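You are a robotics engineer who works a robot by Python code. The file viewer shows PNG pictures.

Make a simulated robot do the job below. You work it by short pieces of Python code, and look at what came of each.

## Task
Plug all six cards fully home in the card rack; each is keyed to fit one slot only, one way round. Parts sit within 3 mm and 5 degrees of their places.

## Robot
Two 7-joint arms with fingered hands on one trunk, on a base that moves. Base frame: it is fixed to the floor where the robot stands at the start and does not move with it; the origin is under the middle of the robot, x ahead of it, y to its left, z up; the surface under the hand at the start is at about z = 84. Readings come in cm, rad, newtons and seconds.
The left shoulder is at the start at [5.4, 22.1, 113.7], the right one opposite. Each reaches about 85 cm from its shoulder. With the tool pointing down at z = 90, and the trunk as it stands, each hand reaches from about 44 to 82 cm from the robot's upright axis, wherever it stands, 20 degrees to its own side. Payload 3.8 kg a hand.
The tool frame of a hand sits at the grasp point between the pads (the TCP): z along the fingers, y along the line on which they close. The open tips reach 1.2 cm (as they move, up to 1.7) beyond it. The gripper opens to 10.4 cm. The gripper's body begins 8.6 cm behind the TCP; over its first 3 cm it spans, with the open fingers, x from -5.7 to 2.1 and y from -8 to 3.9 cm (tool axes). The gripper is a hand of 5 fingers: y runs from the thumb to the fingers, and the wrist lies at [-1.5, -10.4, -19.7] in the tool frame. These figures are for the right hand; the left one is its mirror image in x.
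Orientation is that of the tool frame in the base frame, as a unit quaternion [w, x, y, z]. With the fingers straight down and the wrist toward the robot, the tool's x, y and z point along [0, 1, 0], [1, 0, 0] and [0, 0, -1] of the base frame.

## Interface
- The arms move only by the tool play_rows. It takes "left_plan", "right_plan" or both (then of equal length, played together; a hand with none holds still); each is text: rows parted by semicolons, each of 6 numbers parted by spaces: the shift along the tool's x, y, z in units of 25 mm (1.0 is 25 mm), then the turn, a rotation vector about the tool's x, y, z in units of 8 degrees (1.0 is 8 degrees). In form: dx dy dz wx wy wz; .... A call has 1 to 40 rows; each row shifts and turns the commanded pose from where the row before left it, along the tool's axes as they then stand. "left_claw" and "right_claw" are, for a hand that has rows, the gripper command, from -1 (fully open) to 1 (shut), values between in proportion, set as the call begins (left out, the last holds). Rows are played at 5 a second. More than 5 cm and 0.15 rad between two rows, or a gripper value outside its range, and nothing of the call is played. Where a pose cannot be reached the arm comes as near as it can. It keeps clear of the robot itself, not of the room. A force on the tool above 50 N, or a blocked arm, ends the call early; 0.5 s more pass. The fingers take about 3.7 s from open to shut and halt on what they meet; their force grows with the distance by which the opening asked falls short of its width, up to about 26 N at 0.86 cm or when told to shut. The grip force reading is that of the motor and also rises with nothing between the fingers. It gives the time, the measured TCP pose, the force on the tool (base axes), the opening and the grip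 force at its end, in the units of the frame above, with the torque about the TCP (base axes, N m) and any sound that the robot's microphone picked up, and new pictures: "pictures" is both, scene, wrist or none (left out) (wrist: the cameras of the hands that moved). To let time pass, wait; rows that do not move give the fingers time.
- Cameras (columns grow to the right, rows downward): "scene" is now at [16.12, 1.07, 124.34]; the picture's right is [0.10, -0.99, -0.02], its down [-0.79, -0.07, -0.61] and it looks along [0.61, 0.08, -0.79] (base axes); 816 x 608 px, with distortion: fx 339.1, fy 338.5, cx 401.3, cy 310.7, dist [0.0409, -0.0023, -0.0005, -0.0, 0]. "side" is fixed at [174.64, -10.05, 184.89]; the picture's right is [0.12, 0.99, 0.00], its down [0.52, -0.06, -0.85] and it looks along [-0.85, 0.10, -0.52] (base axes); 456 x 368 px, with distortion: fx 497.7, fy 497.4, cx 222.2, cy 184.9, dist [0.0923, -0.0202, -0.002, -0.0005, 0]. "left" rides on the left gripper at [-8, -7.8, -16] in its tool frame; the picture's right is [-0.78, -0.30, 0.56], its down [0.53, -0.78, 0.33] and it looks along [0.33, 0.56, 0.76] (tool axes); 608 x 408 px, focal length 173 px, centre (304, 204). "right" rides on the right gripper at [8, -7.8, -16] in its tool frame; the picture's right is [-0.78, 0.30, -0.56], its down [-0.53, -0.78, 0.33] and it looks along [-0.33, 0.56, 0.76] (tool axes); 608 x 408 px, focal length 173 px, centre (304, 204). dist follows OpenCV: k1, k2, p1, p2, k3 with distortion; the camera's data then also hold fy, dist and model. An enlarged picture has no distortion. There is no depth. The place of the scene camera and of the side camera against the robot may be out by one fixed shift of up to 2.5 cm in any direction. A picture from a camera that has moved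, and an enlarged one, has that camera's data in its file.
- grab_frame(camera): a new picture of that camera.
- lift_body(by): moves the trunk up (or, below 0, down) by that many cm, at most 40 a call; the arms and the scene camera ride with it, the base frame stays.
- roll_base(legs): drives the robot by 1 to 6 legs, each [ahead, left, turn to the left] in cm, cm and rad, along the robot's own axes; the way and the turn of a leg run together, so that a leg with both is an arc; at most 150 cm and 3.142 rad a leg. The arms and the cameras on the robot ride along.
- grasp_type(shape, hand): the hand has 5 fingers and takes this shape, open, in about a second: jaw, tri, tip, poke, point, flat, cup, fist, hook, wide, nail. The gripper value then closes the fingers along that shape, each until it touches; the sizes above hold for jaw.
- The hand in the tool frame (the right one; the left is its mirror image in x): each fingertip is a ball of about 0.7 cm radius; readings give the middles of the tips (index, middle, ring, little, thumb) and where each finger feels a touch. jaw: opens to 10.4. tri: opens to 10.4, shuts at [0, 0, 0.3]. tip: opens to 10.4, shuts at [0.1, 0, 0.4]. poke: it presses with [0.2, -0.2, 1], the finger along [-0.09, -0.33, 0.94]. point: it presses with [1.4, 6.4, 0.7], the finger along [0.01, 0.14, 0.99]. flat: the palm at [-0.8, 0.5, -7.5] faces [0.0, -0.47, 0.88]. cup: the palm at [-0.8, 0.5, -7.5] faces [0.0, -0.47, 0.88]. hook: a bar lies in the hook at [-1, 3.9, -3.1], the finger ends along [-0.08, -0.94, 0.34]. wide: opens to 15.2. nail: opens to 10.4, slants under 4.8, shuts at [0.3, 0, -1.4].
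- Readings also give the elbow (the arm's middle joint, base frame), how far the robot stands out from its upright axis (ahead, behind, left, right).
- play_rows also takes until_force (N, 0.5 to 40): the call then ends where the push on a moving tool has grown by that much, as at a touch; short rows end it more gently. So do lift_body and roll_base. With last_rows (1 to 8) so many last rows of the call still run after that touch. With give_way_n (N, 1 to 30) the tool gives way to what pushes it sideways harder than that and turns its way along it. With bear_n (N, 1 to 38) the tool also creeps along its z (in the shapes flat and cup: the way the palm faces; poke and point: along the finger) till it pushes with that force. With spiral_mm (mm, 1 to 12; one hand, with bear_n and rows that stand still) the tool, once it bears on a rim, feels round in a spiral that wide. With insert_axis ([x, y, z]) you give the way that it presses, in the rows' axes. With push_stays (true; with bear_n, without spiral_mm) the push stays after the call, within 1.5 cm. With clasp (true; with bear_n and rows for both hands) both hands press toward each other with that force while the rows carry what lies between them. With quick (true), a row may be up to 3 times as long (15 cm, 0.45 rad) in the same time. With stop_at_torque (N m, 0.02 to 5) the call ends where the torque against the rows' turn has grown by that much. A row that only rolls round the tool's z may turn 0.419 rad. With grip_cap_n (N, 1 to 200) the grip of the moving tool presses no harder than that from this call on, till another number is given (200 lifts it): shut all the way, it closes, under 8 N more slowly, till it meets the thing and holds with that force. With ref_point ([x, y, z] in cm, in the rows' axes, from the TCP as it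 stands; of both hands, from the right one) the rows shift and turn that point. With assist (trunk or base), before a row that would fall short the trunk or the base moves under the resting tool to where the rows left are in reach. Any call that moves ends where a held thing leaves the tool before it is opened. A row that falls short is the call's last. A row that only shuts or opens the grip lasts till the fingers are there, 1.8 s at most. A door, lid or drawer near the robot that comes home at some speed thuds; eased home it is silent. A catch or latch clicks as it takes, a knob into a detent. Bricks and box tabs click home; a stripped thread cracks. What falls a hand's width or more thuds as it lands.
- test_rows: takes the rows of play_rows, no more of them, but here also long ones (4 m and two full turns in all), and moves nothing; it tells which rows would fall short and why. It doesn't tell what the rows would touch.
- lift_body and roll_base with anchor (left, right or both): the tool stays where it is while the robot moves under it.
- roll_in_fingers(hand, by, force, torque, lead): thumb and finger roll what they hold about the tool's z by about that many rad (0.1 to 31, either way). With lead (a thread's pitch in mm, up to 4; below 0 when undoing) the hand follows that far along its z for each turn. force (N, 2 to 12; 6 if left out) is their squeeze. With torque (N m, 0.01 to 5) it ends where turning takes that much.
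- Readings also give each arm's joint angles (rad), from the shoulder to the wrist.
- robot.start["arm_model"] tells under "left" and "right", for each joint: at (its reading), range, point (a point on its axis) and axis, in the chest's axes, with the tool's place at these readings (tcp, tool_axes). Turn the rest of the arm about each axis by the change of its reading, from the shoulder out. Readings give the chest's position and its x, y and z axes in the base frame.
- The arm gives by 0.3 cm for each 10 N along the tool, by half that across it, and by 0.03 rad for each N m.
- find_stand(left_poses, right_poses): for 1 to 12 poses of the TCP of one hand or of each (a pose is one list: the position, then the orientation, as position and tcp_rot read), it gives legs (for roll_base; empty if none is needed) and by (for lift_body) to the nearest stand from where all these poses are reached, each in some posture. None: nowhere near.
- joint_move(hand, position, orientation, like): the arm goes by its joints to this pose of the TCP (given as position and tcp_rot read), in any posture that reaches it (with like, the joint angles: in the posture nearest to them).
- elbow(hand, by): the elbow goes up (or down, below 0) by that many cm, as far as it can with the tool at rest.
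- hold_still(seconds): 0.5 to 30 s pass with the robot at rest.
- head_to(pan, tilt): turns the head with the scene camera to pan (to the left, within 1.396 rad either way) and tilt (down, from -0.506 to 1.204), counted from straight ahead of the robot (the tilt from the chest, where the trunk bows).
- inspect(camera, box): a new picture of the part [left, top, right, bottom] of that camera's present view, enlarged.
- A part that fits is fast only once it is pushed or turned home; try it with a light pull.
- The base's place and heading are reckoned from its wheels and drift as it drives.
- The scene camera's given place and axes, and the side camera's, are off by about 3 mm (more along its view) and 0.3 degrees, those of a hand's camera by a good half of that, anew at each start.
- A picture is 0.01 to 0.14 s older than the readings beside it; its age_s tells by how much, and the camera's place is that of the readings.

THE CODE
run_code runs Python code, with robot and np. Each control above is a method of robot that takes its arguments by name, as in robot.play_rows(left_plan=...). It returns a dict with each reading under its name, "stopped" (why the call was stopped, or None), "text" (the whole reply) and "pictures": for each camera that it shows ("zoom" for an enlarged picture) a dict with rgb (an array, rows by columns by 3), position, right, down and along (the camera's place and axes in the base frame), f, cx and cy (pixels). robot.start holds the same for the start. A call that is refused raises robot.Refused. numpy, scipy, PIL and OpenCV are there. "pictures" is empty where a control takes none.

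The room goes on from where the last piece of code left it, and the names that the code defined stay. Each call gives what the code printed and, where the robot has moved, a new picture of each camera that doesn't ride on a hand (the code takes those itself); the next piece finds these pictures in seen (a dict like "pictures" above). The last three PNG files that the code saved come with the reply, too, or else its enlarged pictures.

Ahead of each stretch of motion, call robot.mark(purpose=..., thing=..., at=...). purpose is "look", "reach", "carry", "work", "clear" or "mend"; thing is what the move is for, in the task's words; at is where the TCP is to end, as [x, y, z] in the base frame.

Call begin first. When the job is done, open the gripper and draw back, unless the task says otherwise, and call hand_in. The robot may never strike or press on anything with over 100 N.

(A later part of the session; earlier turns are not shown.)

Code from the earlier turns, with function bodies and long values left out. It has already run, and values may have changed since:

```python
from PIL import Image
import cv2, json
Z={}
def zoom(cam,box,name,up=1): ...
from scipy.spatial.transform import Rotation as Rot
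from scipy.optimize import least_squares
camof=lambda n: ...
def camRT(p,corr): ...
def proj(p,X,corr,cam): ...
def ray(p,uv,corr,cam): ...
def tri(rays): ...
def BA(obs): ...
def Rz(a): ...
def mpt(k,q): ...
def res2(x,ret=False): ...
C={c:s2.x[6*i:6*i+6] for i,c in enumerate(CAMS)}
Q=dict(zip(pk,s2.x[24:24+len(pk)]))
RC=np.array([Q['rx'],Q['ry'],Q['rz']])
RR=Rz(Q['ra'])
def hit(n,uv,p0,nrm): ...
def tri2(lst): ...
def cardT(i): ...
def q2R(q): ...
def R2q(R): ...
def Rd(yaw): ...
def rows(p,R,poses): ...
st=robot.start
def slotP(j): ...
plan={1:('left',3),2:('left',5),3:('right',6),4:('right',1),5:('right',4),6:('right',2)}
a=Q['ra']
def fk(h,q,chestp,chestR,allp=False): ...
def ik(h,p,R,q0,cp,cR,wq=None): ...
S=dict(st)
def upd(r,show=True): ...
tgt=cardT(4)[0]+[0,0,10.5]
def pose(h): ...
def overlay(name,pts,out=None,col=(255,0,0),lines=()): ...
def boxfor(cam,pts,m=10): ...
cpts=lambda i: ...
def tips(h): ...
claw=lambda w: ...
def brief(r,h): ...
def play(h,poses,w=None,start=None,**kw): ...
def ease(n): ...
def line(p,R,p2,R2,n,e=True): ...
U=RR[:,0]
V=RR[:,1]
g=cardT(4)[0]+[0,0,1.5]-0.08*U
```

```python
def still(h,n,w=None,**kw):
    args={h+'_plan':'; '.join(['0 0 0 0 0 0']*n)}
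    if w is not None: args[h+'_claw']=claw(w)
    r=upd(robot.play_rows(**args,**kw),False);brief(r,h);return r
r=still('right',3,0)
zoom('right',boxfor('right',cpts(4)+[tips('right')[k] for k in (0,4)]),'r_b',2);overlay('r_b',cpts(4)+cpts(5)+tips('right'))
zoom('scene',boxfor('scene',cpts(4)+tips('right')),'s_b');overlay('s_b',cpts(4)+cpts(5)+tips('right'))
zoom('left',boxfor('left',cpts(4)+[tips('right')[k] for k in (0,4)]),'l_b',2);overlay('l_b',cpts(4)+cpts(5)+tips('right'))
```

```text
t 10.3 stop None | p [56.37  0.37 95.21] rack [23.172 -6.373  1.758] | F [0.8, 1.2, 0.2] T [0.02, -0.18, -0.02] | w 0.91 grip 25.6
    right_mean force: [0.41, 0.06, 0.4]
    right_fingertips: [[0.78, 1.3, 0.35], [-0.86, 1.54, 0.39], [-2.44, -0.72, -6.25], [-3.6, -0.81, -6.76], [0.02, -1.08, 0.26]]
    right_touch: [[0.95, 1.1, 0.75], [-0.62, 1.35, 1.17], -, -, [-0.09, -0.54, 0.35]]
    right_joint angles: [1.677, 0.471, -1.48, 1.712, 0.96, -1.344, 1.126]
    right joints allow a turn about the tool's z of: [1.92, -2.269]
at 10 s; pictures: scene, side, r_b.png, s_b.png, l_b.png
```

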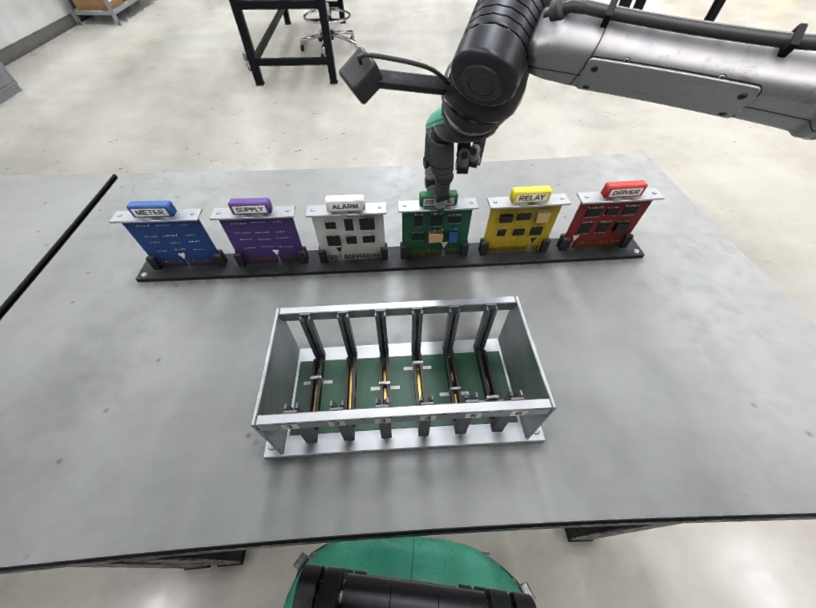

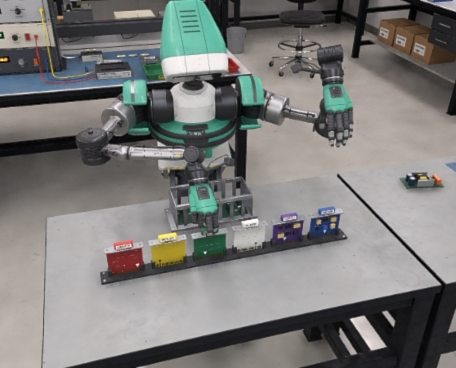

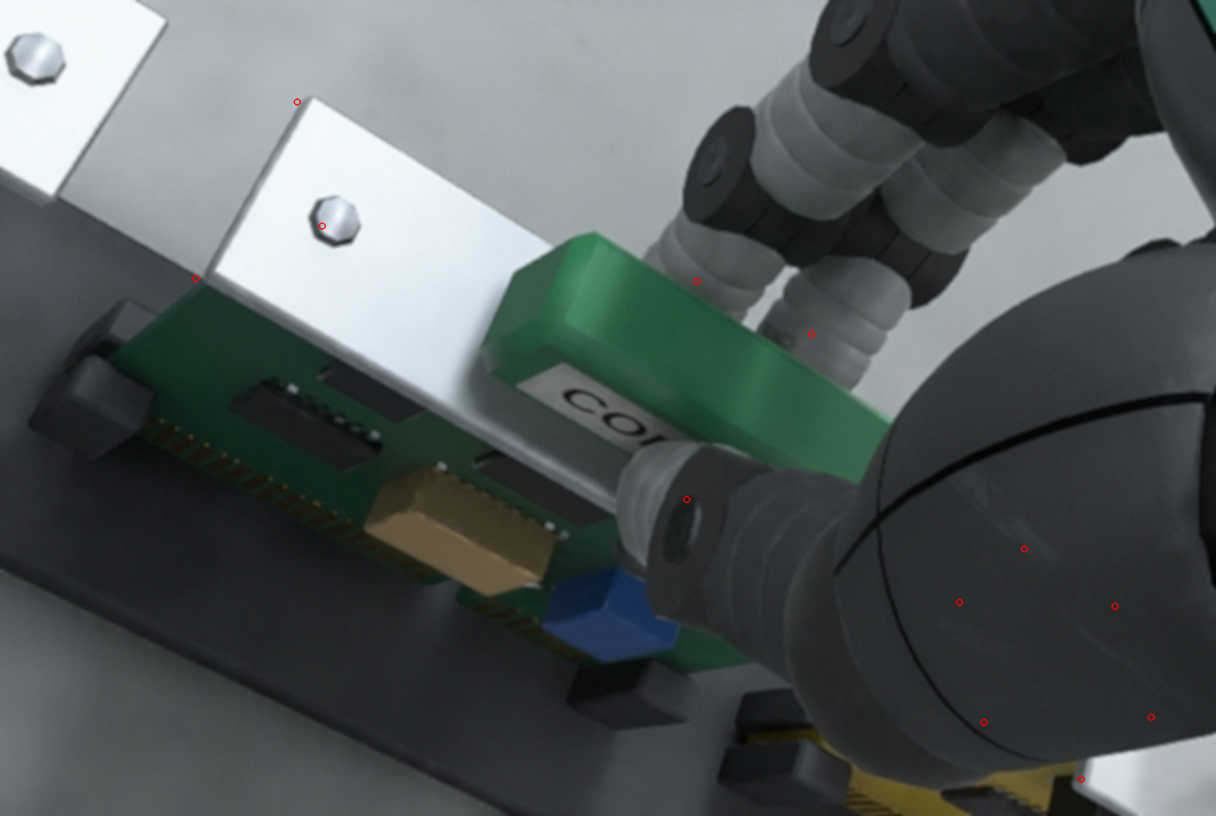

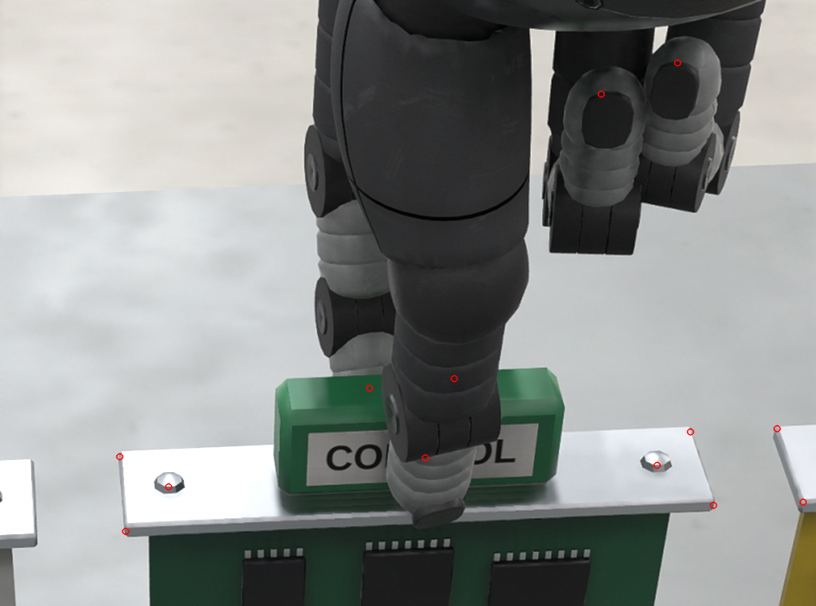

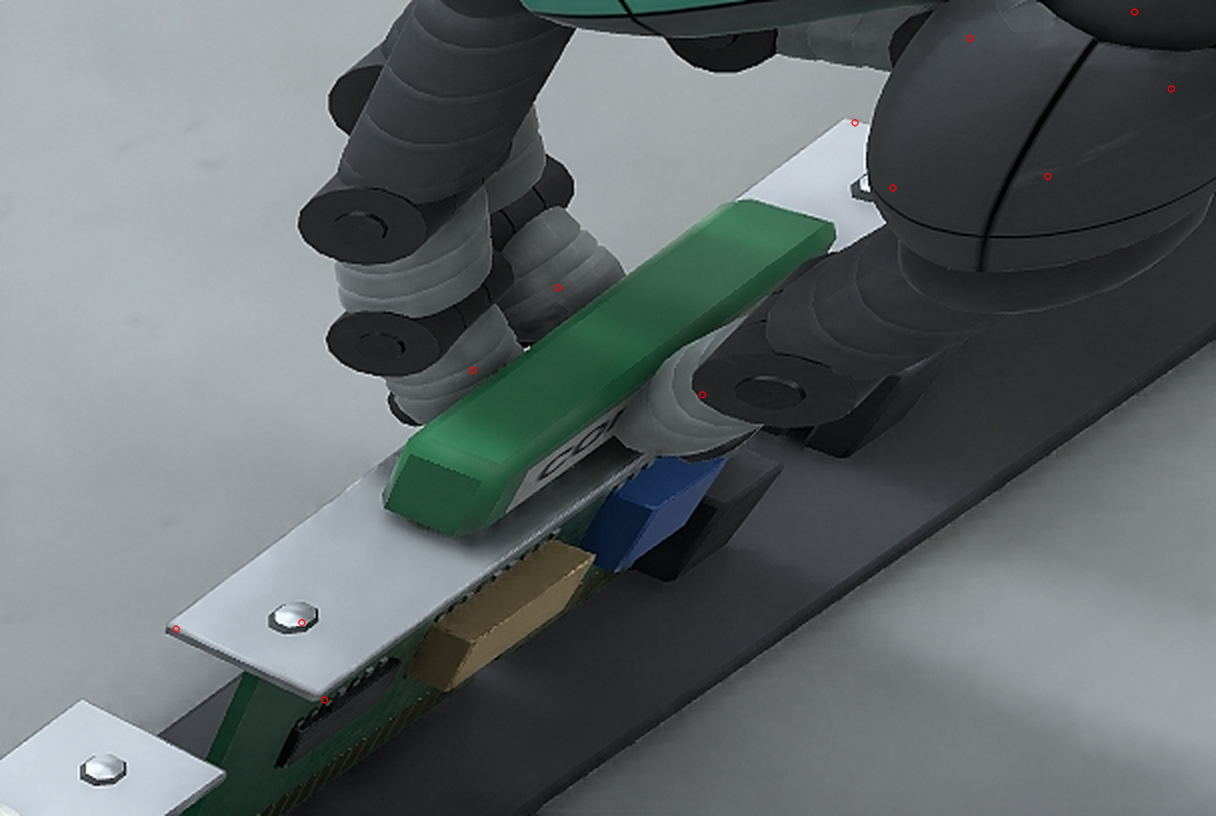

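```python
g=cardT(4)[0]+[0,0,1.9]
robot.mark(purpose='mend',thing='CONTROL card',at=[float(v) for v in g])
p,R=pose('right')
r=play('right',[(p,R)]*2+line(p,R,p+[0,0,.4]+.04*U,R,2),w=2.0)
r=still('right',3,0)
zoom('right',boxfor('right',cpts(4)+[tips('right')[k] for k in (0,4)]),'r_b',2);overlay('r_b',cpts(4)+cpts(5)+tips('right'))
zoom('left',boxfor('left',cpts(4)+[tips('right')[k] for k in (0,4)]),'l_b',2);overlay('l_b',cpts(4)+cpts(5)+tips('right'))
zoom('side',boxfor('side',cpts(4)+tips('right'),5),'d_b',2);overlay('d_b',cpts(4)+cpts(5)+tips('right'))
```

```text
t 12.1 stop None | p [56.36  0.43 95.57] rack [23.172 -6.312  2.118] | F [-0.4, -0.2, -0.4] T [-0.01, 0.0, 0.0] | w 2.04 grip 0.0
    right_fingertips: [[0.77, 1.7, 0.43], [-0.88, 1.79, 0.34], [-2.48, -0.68, -5.59], [-3.68, -0.77, -6.24], [0.09, -1.8, 0.26]]
    right_joint angles: [1.682, 0.464, -1.473, 1.703, 0.974, -1.354, 1.117]
    right joints allow a turn about the tool's z of: [1.92, -2.269]
t 13.7 stop None | p [56.39  0.42 95.55] rack [23.2   -6.327  2.098] | F [0.0, 0.1, -0.1] T [0.0, -0.02, 0.03] | w 0.66 grip 26.2
    right_mean force: [0.01, 0.08, 0.33]
    right_fingertips: [[0.66, 1.09, 0.45], [-0.63, 1.11, 0.39], [-2.41, -0.67, -6.29], [-3.59, -0.68, -6.79], [0.04, -1.06, 0.24]]
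    right_touch: [[0.66, 0.72, 0.36], [-0.68, 0.73, 0.43], -, -, [-0.02, -0.69, 0.25]]
    right_joint angles: [1.682, 0.466, -1.473, 1.705, 0.972, -1.353, 1.117]
    right joints allow a turn about the tool's z of: [1.92, -2.269]
at 14 s; pictures: scene, side, r_b.png, l_b.png, d_b.png
```

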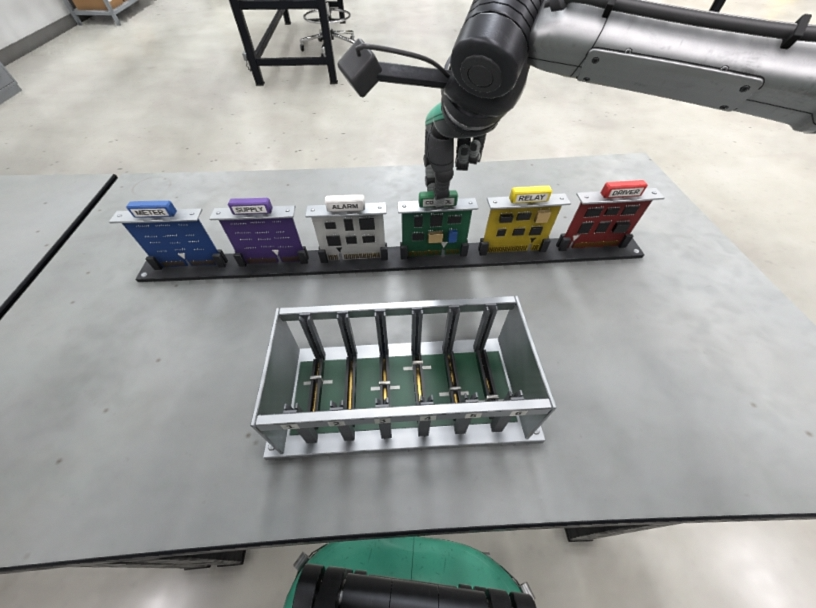

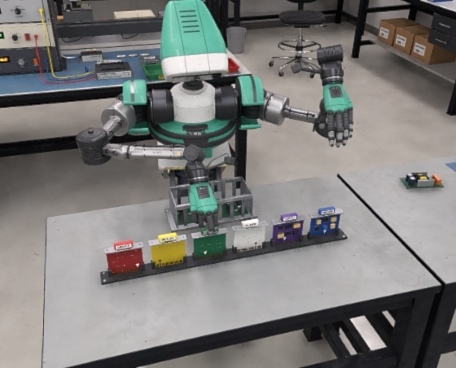

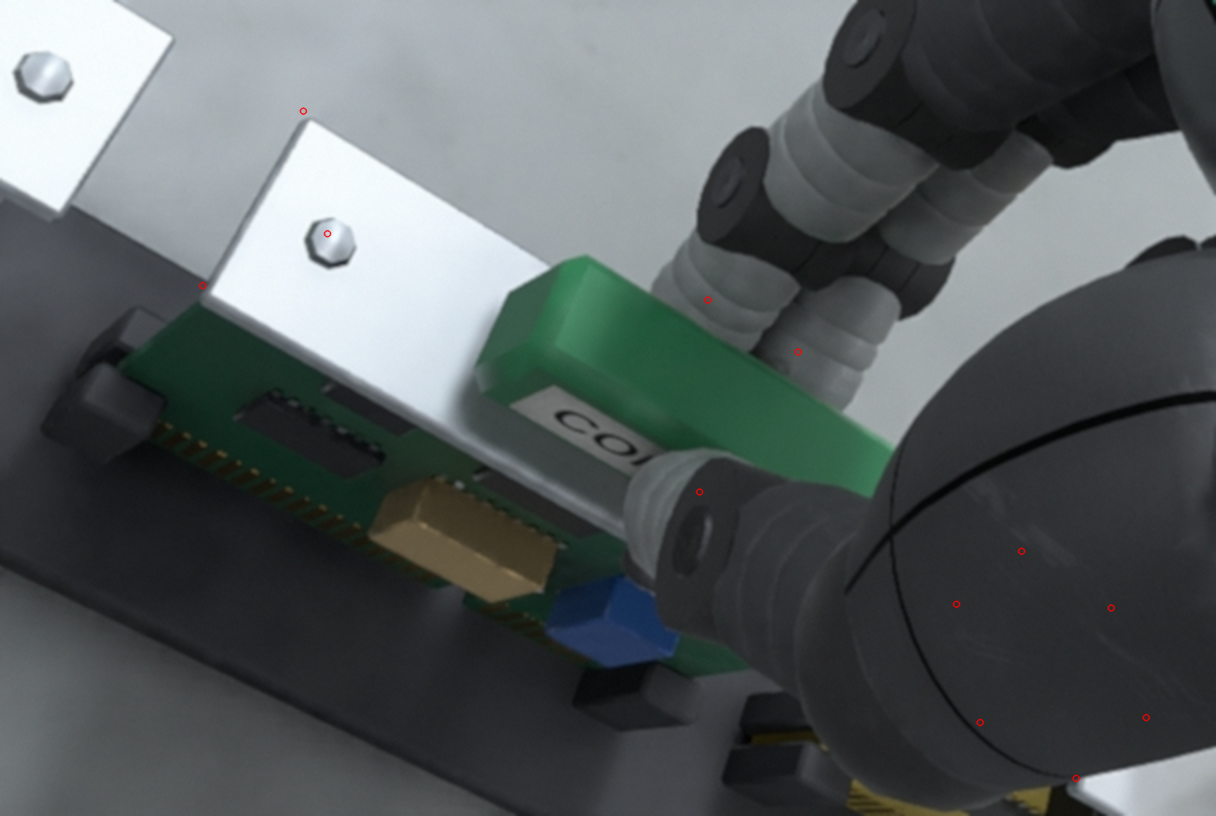

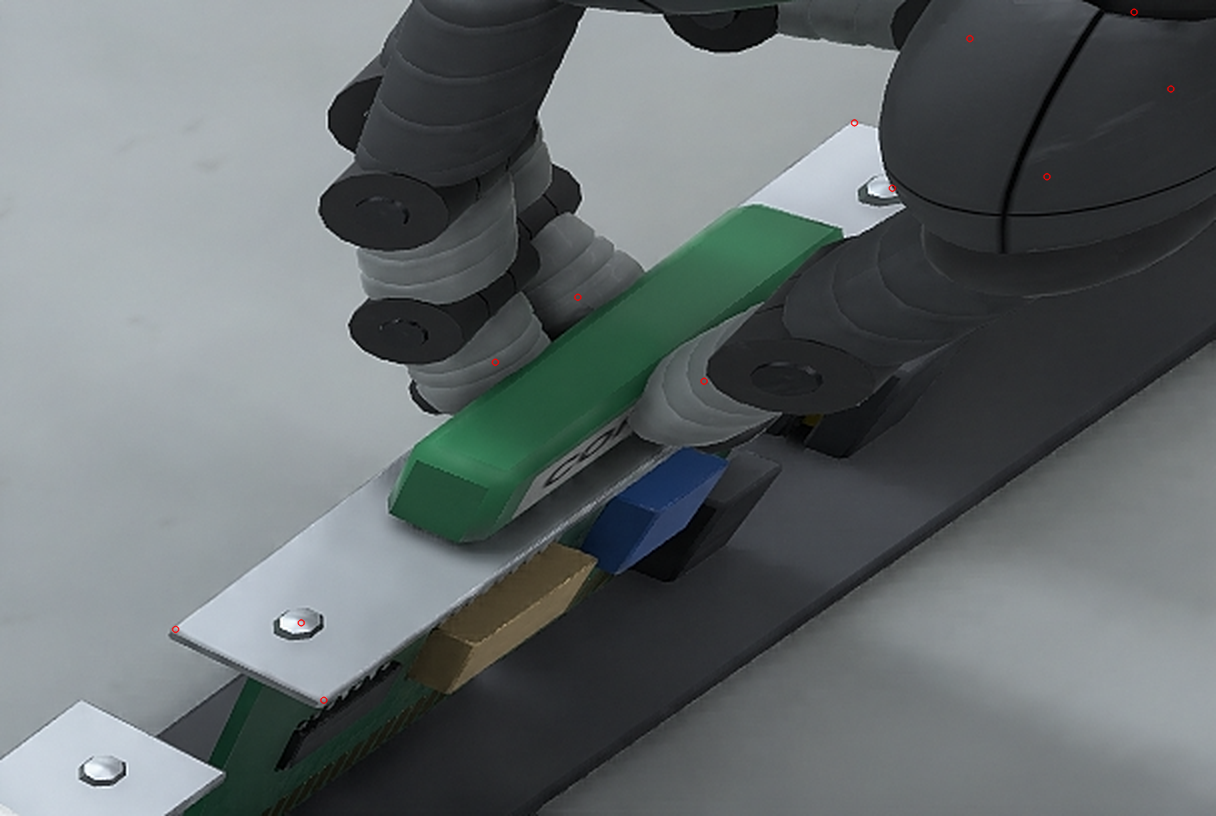

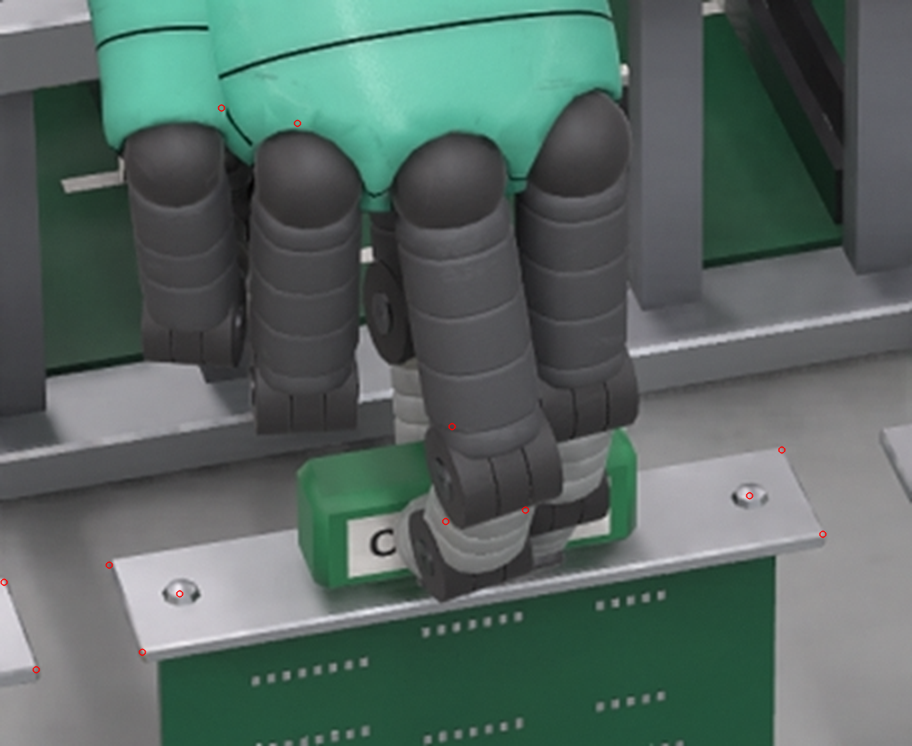

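```python
def ss(t,a0,a1):
    x=np.clip((t-a0)/(a1-a0),0,1); return x*x*(3-2*x)
def carry_path(p,R,p2,R2,ztop=109.0,n=27):
    w=Rot.from_matrix(R.T@R2).as_rotvec();out=[]
    d=(np.asarray(p2)-p)@RR
    for t in np.arange(1,n+1)/n:
        z=p[2]+(ztop-p[2])*ss(t,0,.55)+(p2[2]-ztop)*ss(t,.8,1)
        xy=p+RR@np.array([d[0]*ss(t,.2,.95),d[1]*ss(t,.33,.88),0])
        out.append((np.r_[xy[:2],z],R@Rot.from_rotvec(w*ss(t,.22,.88)).as_matrix()))
    return out
def check(path,p,R,verbose=True):
    for p2,R2 in path:
        if verbose: print((p2-RC)@RR,round(np.linalg.norm(p2-p),2),round(Rot.from_matrix(R.T@R2).magnitude(),3))
        assert np.linalg.norm(p2-p)<5 and Rot.from_matrix(R.T@R2).magnitude()<.15
        p,R=p2,R2
hov=np.r_[slotP(1)[:2],106.1]
path=carry_path(*pose('right'),hov,Rd(a+np.pi/2),ztop=107.5)
check(path,*pose('right'))
robot.mark(purpose='carry',thing='CONTROL card',at=[float(v) for v in np.r_[slotP(1)[:2],96.2]])
r=play('right',path)
```

```text
[23.2   -6.327  2.254] 0.16 0.0
[23.2   -6.327  2.69 ] 0.44 0.0
[23.2   -6.327  3.364] 0.67 0.0
[23.2   -6.327  4.232] 0.87 0.0
[23.2   -6.327  5.25 ] 1.02 0.0
[23.14  -6.327  6.374] 1.13 0.0
[22.788 -6.327  7.561] 1.24 0.016
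[22.151 -6.327  8.766] 1.36 0.042
[21.261 -6.325  9.946] 1.48 0.065
[20.152 -6.075 11.057] 1.59 0.084
[18.858 -5.444 12.055] 1.75 0.101
[17.413 -4.492 12.897] 1.92 0.113
[15.849 -3.279 13.538] 2.08 0.123
[14.201 -1.867 13.935] 2.21 0.129
[12.501 -0.313 14.048] 2.31 0.132
[10.784  1.32  14.048] 2.37 0.131
[ 9.083  2.973 14.048] 2.37 0.128
[ 7.431  4.587 14.048] 2.31 0.12
[ 5.863  6.1   14.048] 2.18 0.11
[ 4.41   7.454 14.048] 1.99 0.096
[ 3.108  8.587 14.048] 1.73 0.079
[ 1.989  9.439 14.026] 1.41 0.058
[ 1.088  9.951 13.815] 1.06 0.035
[ 0.437 10.076 13.465] 0.75 0.008
[ 0.07  10.076 13.082] 0.53 0.0
[ 0.    10.076 12.775] 0.32 0.0
[ 0.    10.076 12.648] 0.13 0.0
t 19.4 stop None | p [ 30.98  12.91 106.17] rack [ 0.071 10.004 12.718] | F [0.7, -0.8, -0.5] T [0.03, -0.03, 0.03] | w 0.6 grip 25.6
    right_fingertips: [[0.85, 1.01, 0.46], [-0.8, 1.23, 0.36], [-2.46, -0.45, -6.46], [-3.68, -0.48, -7.14], [-0.15, -1.13, 0.25]]
    right_touch: [[0.79, 0.63, 0.35], [-0.98, 0.78, 0.37], -, -, [-0.11, -0.72, 0.33]]
    right_joint angles: [1.684, 0.286, -1.176, 1.948, 1.712, -1.293, -0.051]
    right joints allow a turn about the tool's z of: [3.142, -2.618]
at 19 s; pictures: scene, side
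```

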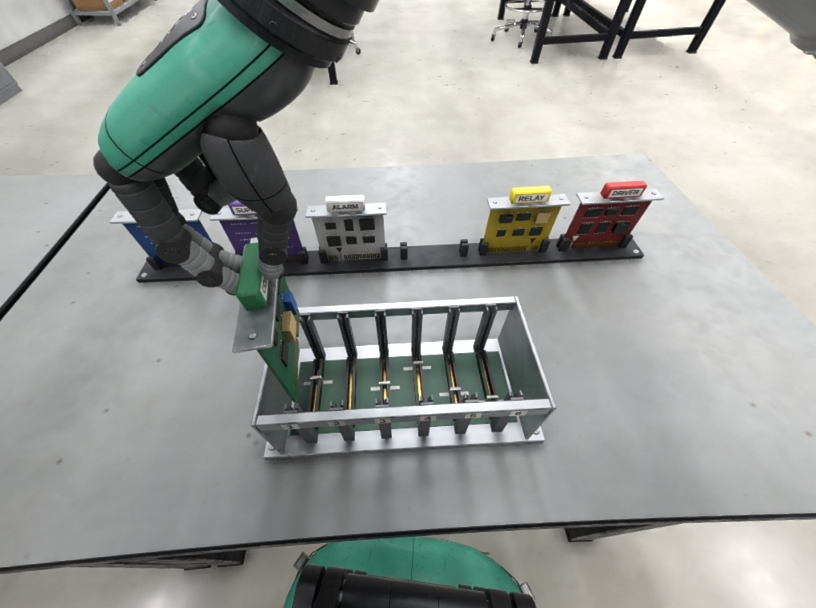

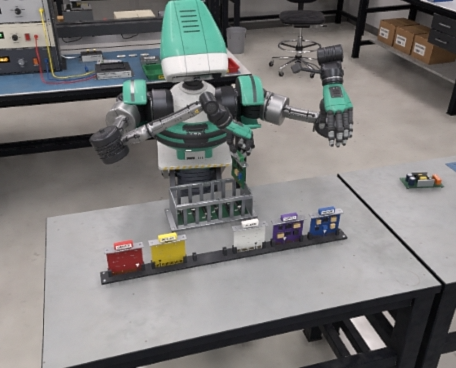

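```python
# card model in "rack" axes: x along its length (far +), y across (left +), z up, origin plate top centre
H=9.53
CM={'sF':(4.637,0,.1),'sN':(-4.637,0,.1),'pFL':(5.507,1.161,0),'pFR':(5.507,-1.161,0),'pNL':(-5.507,1.161,0),'pNR':(-5.507,-1.161,0),
    'bF':(5.0,0,-H),'bN':(-5.0,0,-H)}
def gpts(js): return [mpt(f'g{s}{j}{k}',Q) for j in js for s in 'FN' for k in 'LRB']
def cardpts(c,R): return [c+R@np.array(v) for v in CM.values()]
def nominal(h):
    p,R=pose(h);sg=1 if h=='right' else -1
    return p+R@[0,0,1.88],R@Rd(a+sg*np.pi/2).T@RR
c,Rc=nominal('right')
pts=cardpts(c,Rc)+gpts([1])
zoom('scene',boxfor('scene',pts),'s_c');overlay('s_c',pts+gpts([2]))
zoom('right',boxfor('right',pts),'r_c',2);overlay('r_c',pts+gpts([2]))
zoom('left',boxfor('left',pts),'l_c',2);overlay('l_c',pts+gpts([2]))
```

```text
at 19 s; pictures: s_c.png, r_c.png, l_c.png
```

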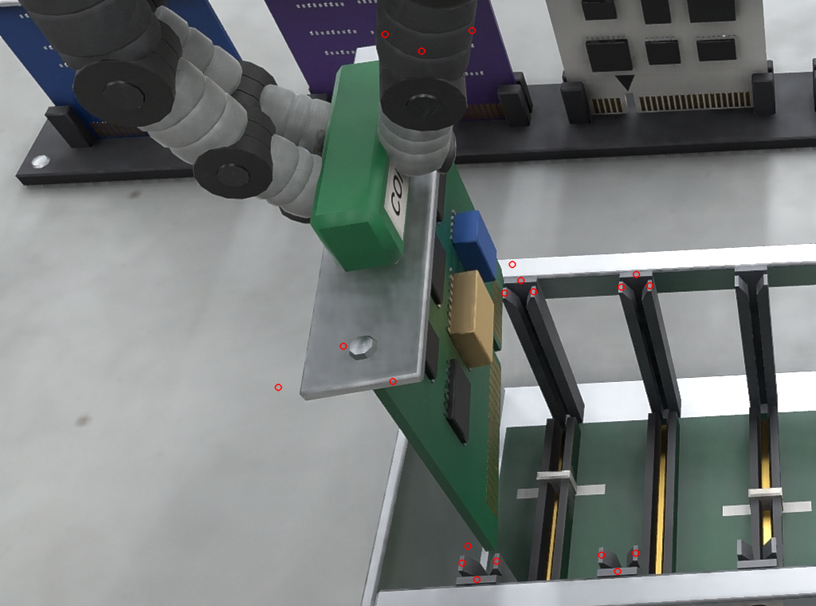

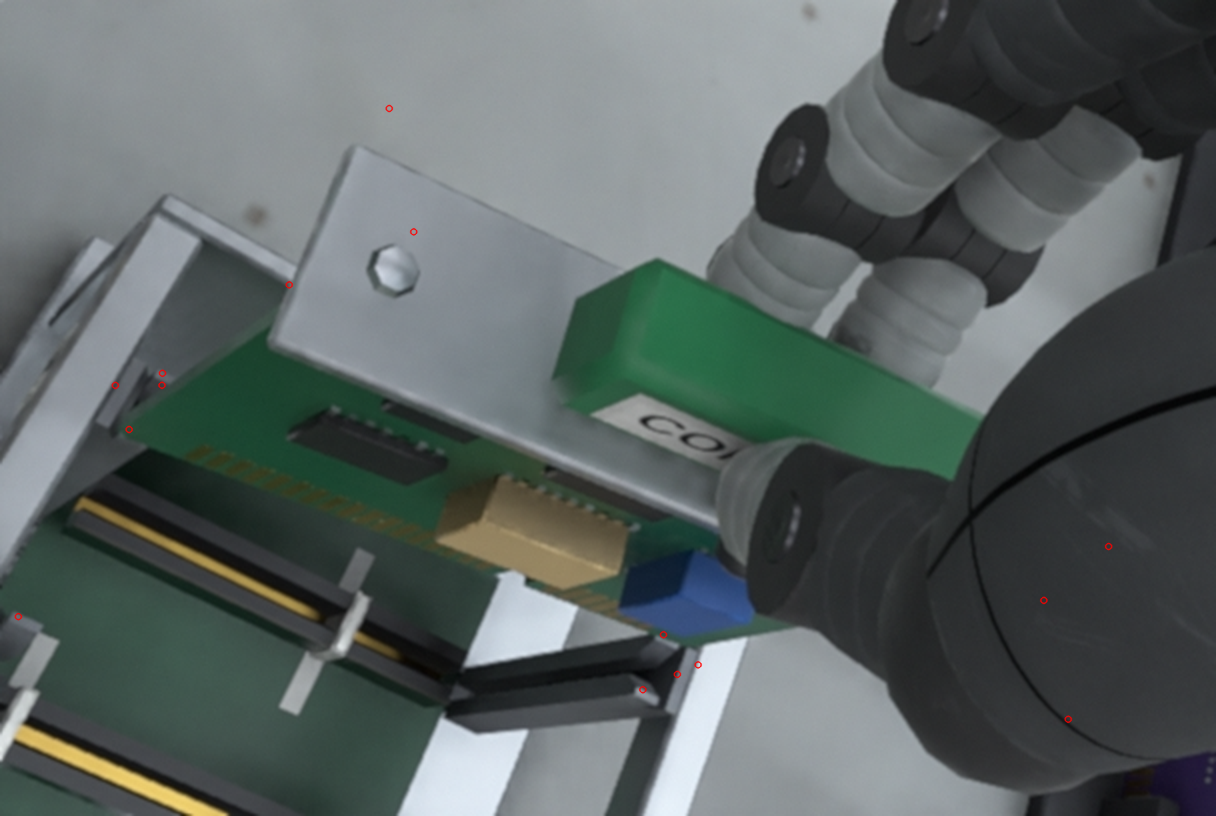

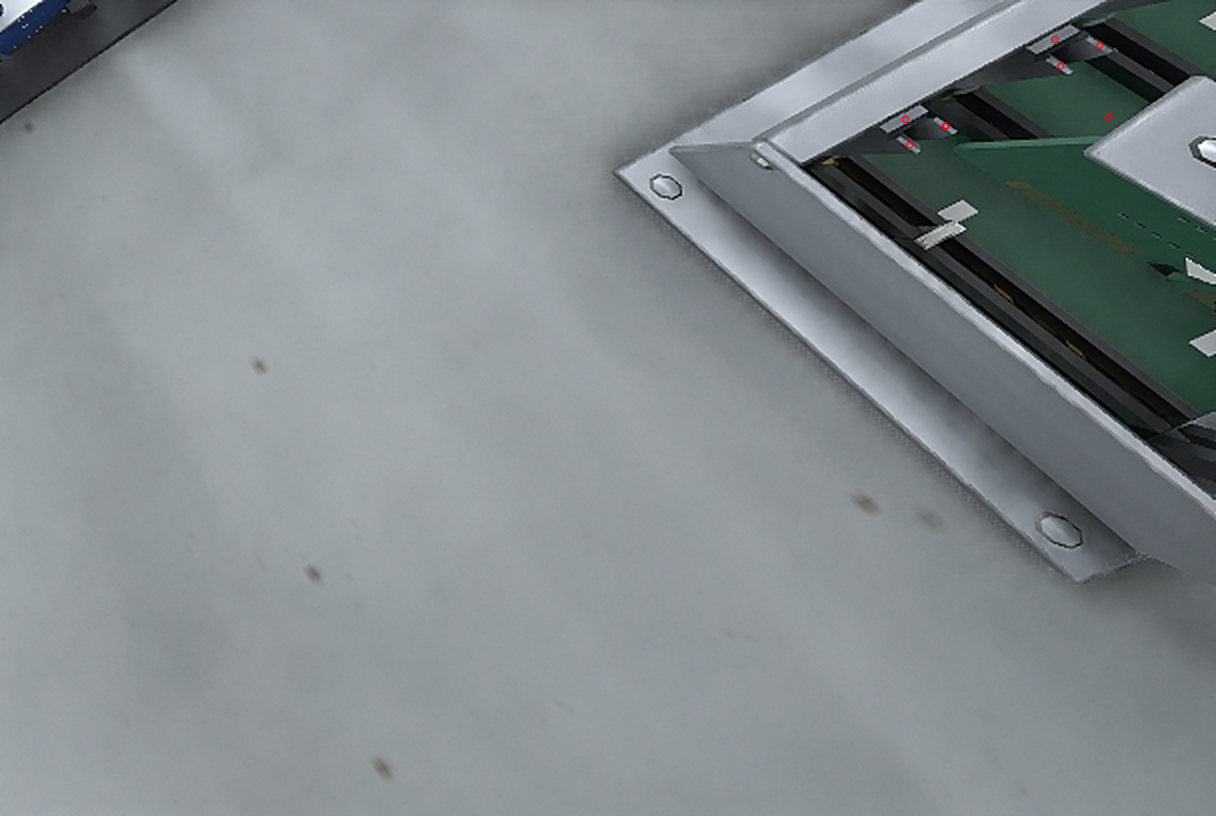

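```python
zoom('side',boxfor('side',pts,5),'d_c',2);overlay('d_c',pts+gpts([2]))
zoom('scene',[150,200,330,360],'s_f')
zoom('scene',[255,300,345,420],'s_c2')
```

```text
at 19 s; pictures: d_c.png, s_f.png, s_c2.png
```

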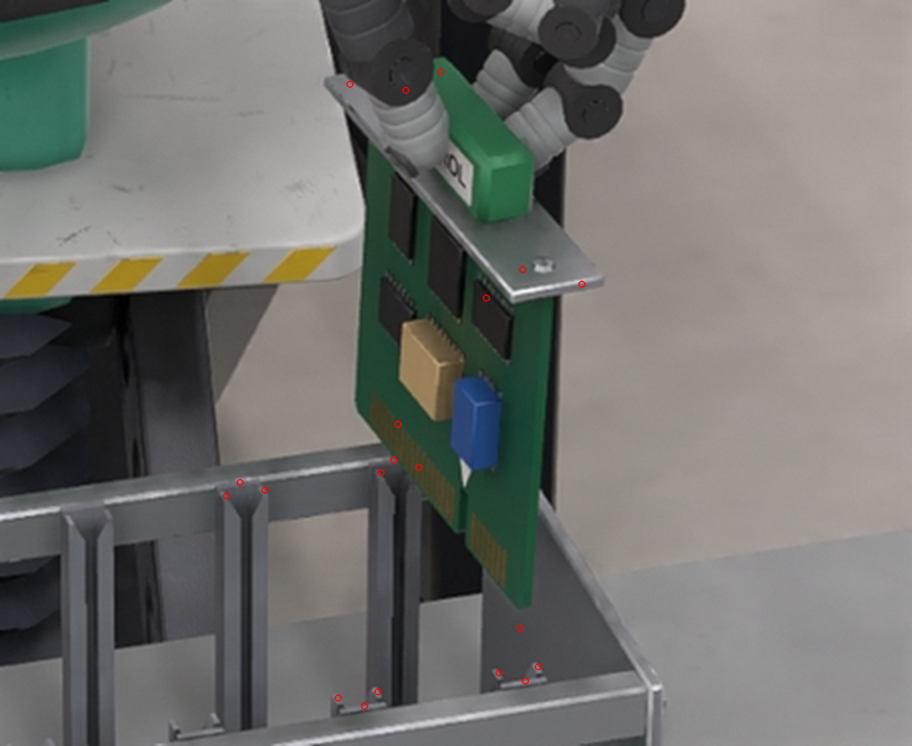

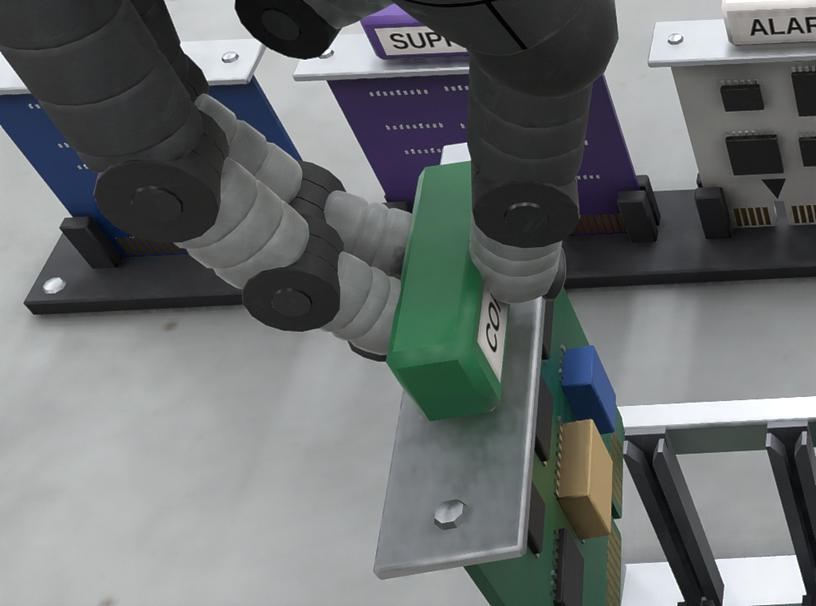

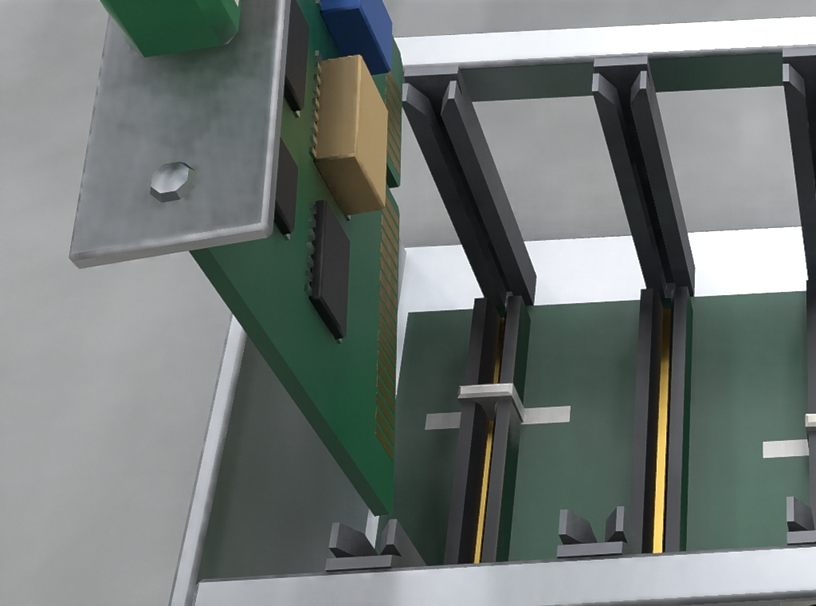

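```python
CM.update({'uNL':(-5,.12,-H+.3),'uNR':(-5,-.12,-H+.3),'uFL':(5,.12,-H+.3),'uFR':(5,-.12,-H+.3),'lNR':(-4.7,-.12,-H),'lFR':(4.7,-.12,-H),'lNL':(-4.7,.12,-H),'lFL':(4.7,.12,-H)})
CM.pop('bF');CM.pop('bN')
def fitcard(o,c0,R0_,show=True):
    def f(x):
        R=Rot.from_rotvec(x[3:]).as_matrix()@R0_;r=[]
        for n,d in o.items():
            for k,uv in d.items():
                r.append(proj(Z[n],c0+x[:3]+R@np.array(CM[k]),C[camof(n)],camof(n))-uv)
        return np.concatenate(r)/2
    s=least_squares(f,np.zeros(6),loss='soft_l1')
    c=c0+s.x[:3];R=Rot.from_rotvec(s.x[3:]).as_matrix()@R0_
    if show:
        print('res',[(n,k) for n,d in o.items() for k in d],(s.fun*2).reshape(-1,2).round(1).tolist())
        print('plate',(c-RC)@RR,'rot deg',np.degrees(Rot.from_matrix(RR.T@R).as_rotvec()))
        print('bottom N',(c+R@[-5,0,-H]-RC)@RR,'F',(c+R@[5,0,-H]-RC)@RR)
    return c,R
o={'r_c':{'sN':(393,270),'pNL':(355,146),'pNR':(270,340)},
   's_c2':{'sN':(171,180),'pNL':(71,260),'pNR':(270,231),'uNL':(377,516),'uNR':(391,514)},
   'd_c':{'sF':(543,265),'pFL':(603,278),'pFR':(512,293),'pNR':(326,80),'uFR':(521,606),'uFL':(531,603),'uNR':(356,402)},
   'l_c':{'pFL':(1086,152),'pFR':(1196,76)}}
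c,Rc=fitcard(o,*nominal('right'))
edges=[('pNL','pNR'),('pNR','pFR'),('pFR','pFL'),('pFL','pNL'),('uNR','lNR'),('lNR','lFR'),('lFR','uFR')]
def cardlines(c,R):
    f=lambda v:c+R@np.array(v)
    return [(f(CM[a_]),f(CM[b_])) for a_,b_ in edges]+[(f(CM['uNR']),f((-5,-.12,-.2))),(f(CM['uFR']),f((5,-.12,-.2)))]
for n in ('r_c','d_c','l_c'): overlay(n,[],lines=cardlines(c,Rc))
p,R=pose('right')
print('idx DIP',(tri2([('s_f',(291,300)),('r_c',(789,160))])-p)@R,'idx PIP',(tri2([('s_f',(155,201)),('r_c',(927,17))])-p)@R,'thumb IP',(tri2([('s_f',(526,216)),('r_c',(783,525))])-p)@R)
print('mid DIP',(hit('d_c',(597,113),p+R@[-1.6,0,0],R[:,0])-p)@R)
print('card in tool',(c-p)@R)
```

```text
res [('r_c', 'sN'), ('r_c', 'pNL'), ('r_c', 'pNR'), ('s_c2', 'sN'), ('s_c2', 'pNL'), ('s_c2', 'pNR'), ('s_c2', 'uNL'), ('s_c2', 'uNR'), ('d_c', 'sF'), ('d_c', 'pFL'), ('d_c', 'pFR'), ('d_c', 'pNR'), ('d_c', 'uFR'), ('d_c', 'uFL'), ('d_c', 'uNR'), ('l_c', 'pFL'), ('l_c', 'pFR')] [[-4.5, -6.1], [-7.4, -7.4], [-0.8, -5.7], [4.6, -4.7], [4.7, -7.4], [-2.9, -10.4], [0.0, -0.2], [0.5, -0.8], [1.1, 1.4], [1.9, 1.5], [2.3, 3.8], [-1.6, -1.6], [2.6, 4.2], [1.6, 5.3], [-0.3, 1.8], [2.2, -1.1], [1.3, -1.5]]
plate [-0.08  10.03  10.878] rot deg [-1.472  1.877  6.983]
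bottom N [-5.337  9.161  1.528] F [ 4.584 10.372  1.185]
idx DIP [ 1.793  1.987 -0.561] idx PIP [ 1.955  2.861 -2.992] thumb IP [ 0.725 -1.959 -1.24 ]
mid DIP [-1.6    2.78  -0.355]
card in tool [0.151 0.022 1.84 ]
at 19 s; pictures: r_c.png, d_c.png, l_c.png
```

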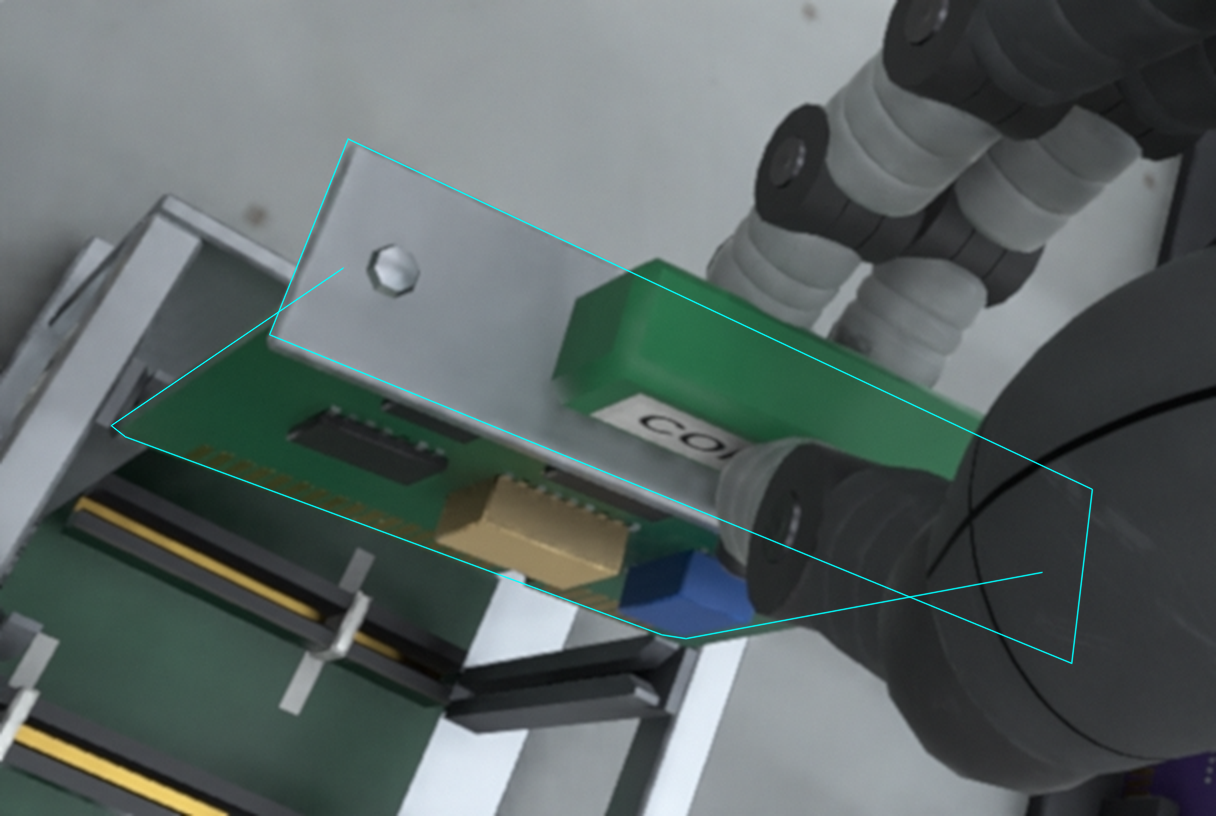

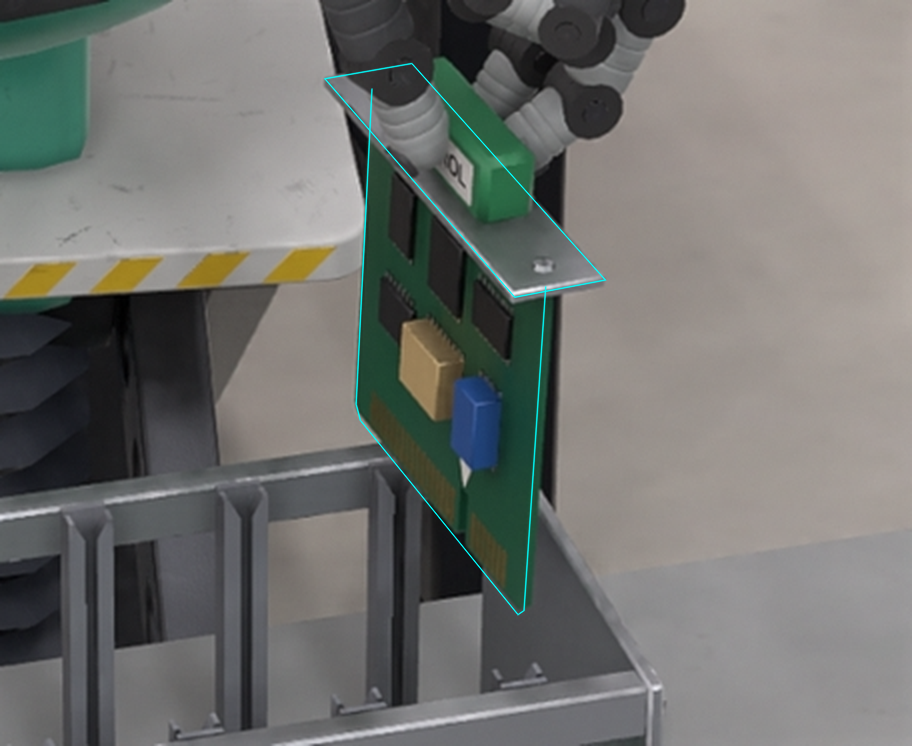

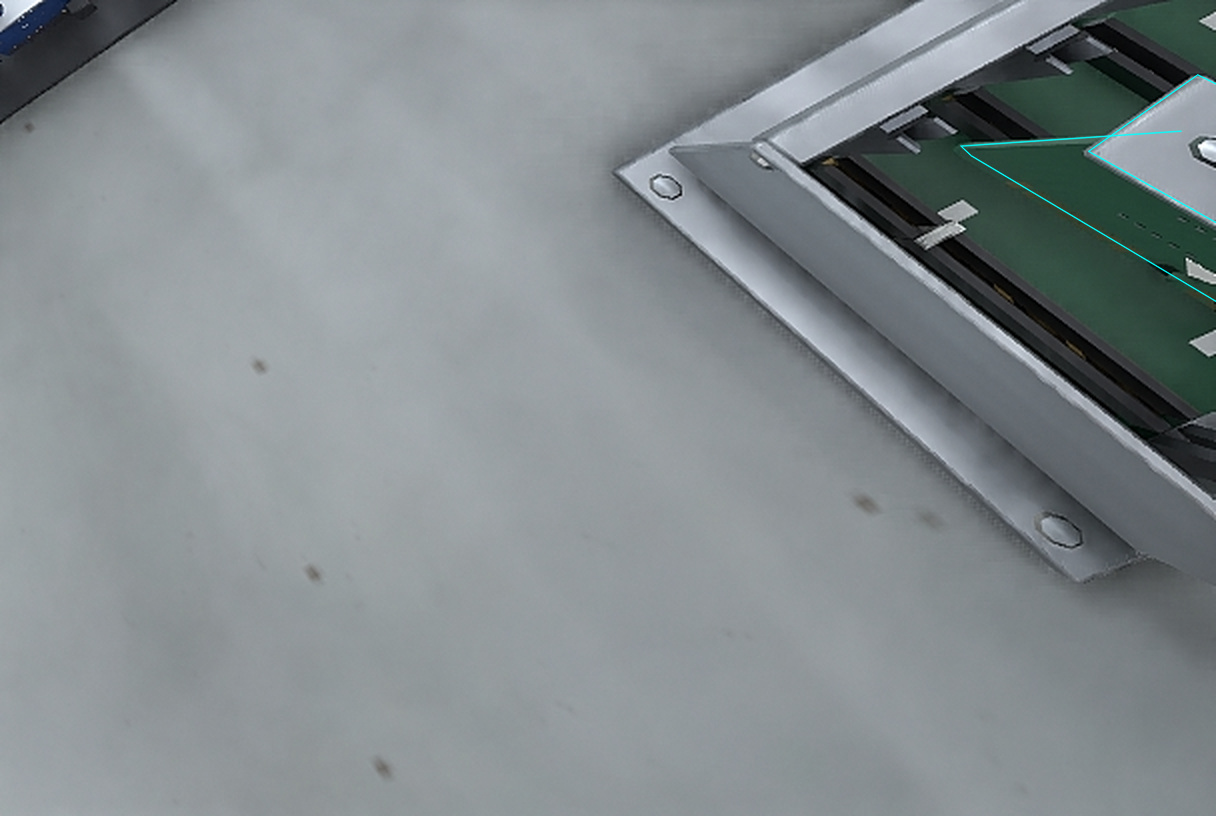

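```python
def toolfor(h,c,Rc,j,zb,du=0,dv=0):
    """tool pose that puts the card square over slot j with its lower edge zb over the guide tops"""
    p,R=pose(h);D=RR@Rc.T
    c2=slotP(j)+[0,0,zb+H]+du*U+dv*V
    return c2+D@(p-c),D@R
p2,R2=toolfor('right',c,Rc,1,0.45)
G=((c-p)@R,R.T@Rc)
r=play('right',line(*pose('right'),p2,R2,4))
def held(h):
    p,R=pose(h);return p+R@G[0],R@G[1]
def look(h,j,cams=('scene',None,'side'),cR=None):
    c,Rc=cR or held(h);pts=cardpts(c,Rc)+gpts([j])
    for cam in cams:
        cam=cam or h;n={'scene':'s','right':'r','left':'l','side':'d'}[cam]+'_c'
        zoom(cam,boxfor(cam,pts,4 if cam=='side' else 8),n,1 if cam=='scene' else 2)
        overlay(n,gpts([j])+[c+Rc@np.array(CM[k]) for k in('sN','sF')],lines=cardlines(c,Rc))
look('right',1)
```

```text
t 20.6 stop None | p [ 30.91  12.97 105.26] rack [ 0.011 10.075 11.808] | F [-0.9, -0.4, -0.4] T [0.02, -0.02, 0.01] | w 0.78 grip 25.9
    right_fingertips: [[0.73, 0.97, 0.38], [-1.49, 0.92, 0.28], [-2.46, -0.45, -6.46], [-3.68, -0.48, -7.14], [-0.04, -1.28, 0.3]]
    right_touch: [[0.82, 0.6, 0.43], [-1.48, 0.52, 0.3], -, -, [-0.06, -0.82, 0.32]]
    right_joint angles: [1.689, 0.339, -1.211, 2.039, 1.606, -1.222, 0.099]
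    right joints allow a turn about the tool's z of: [2.967, -2.967]
at 21 s; pictures: scene, side, s_c.png, r_c.png, d_c.png
```

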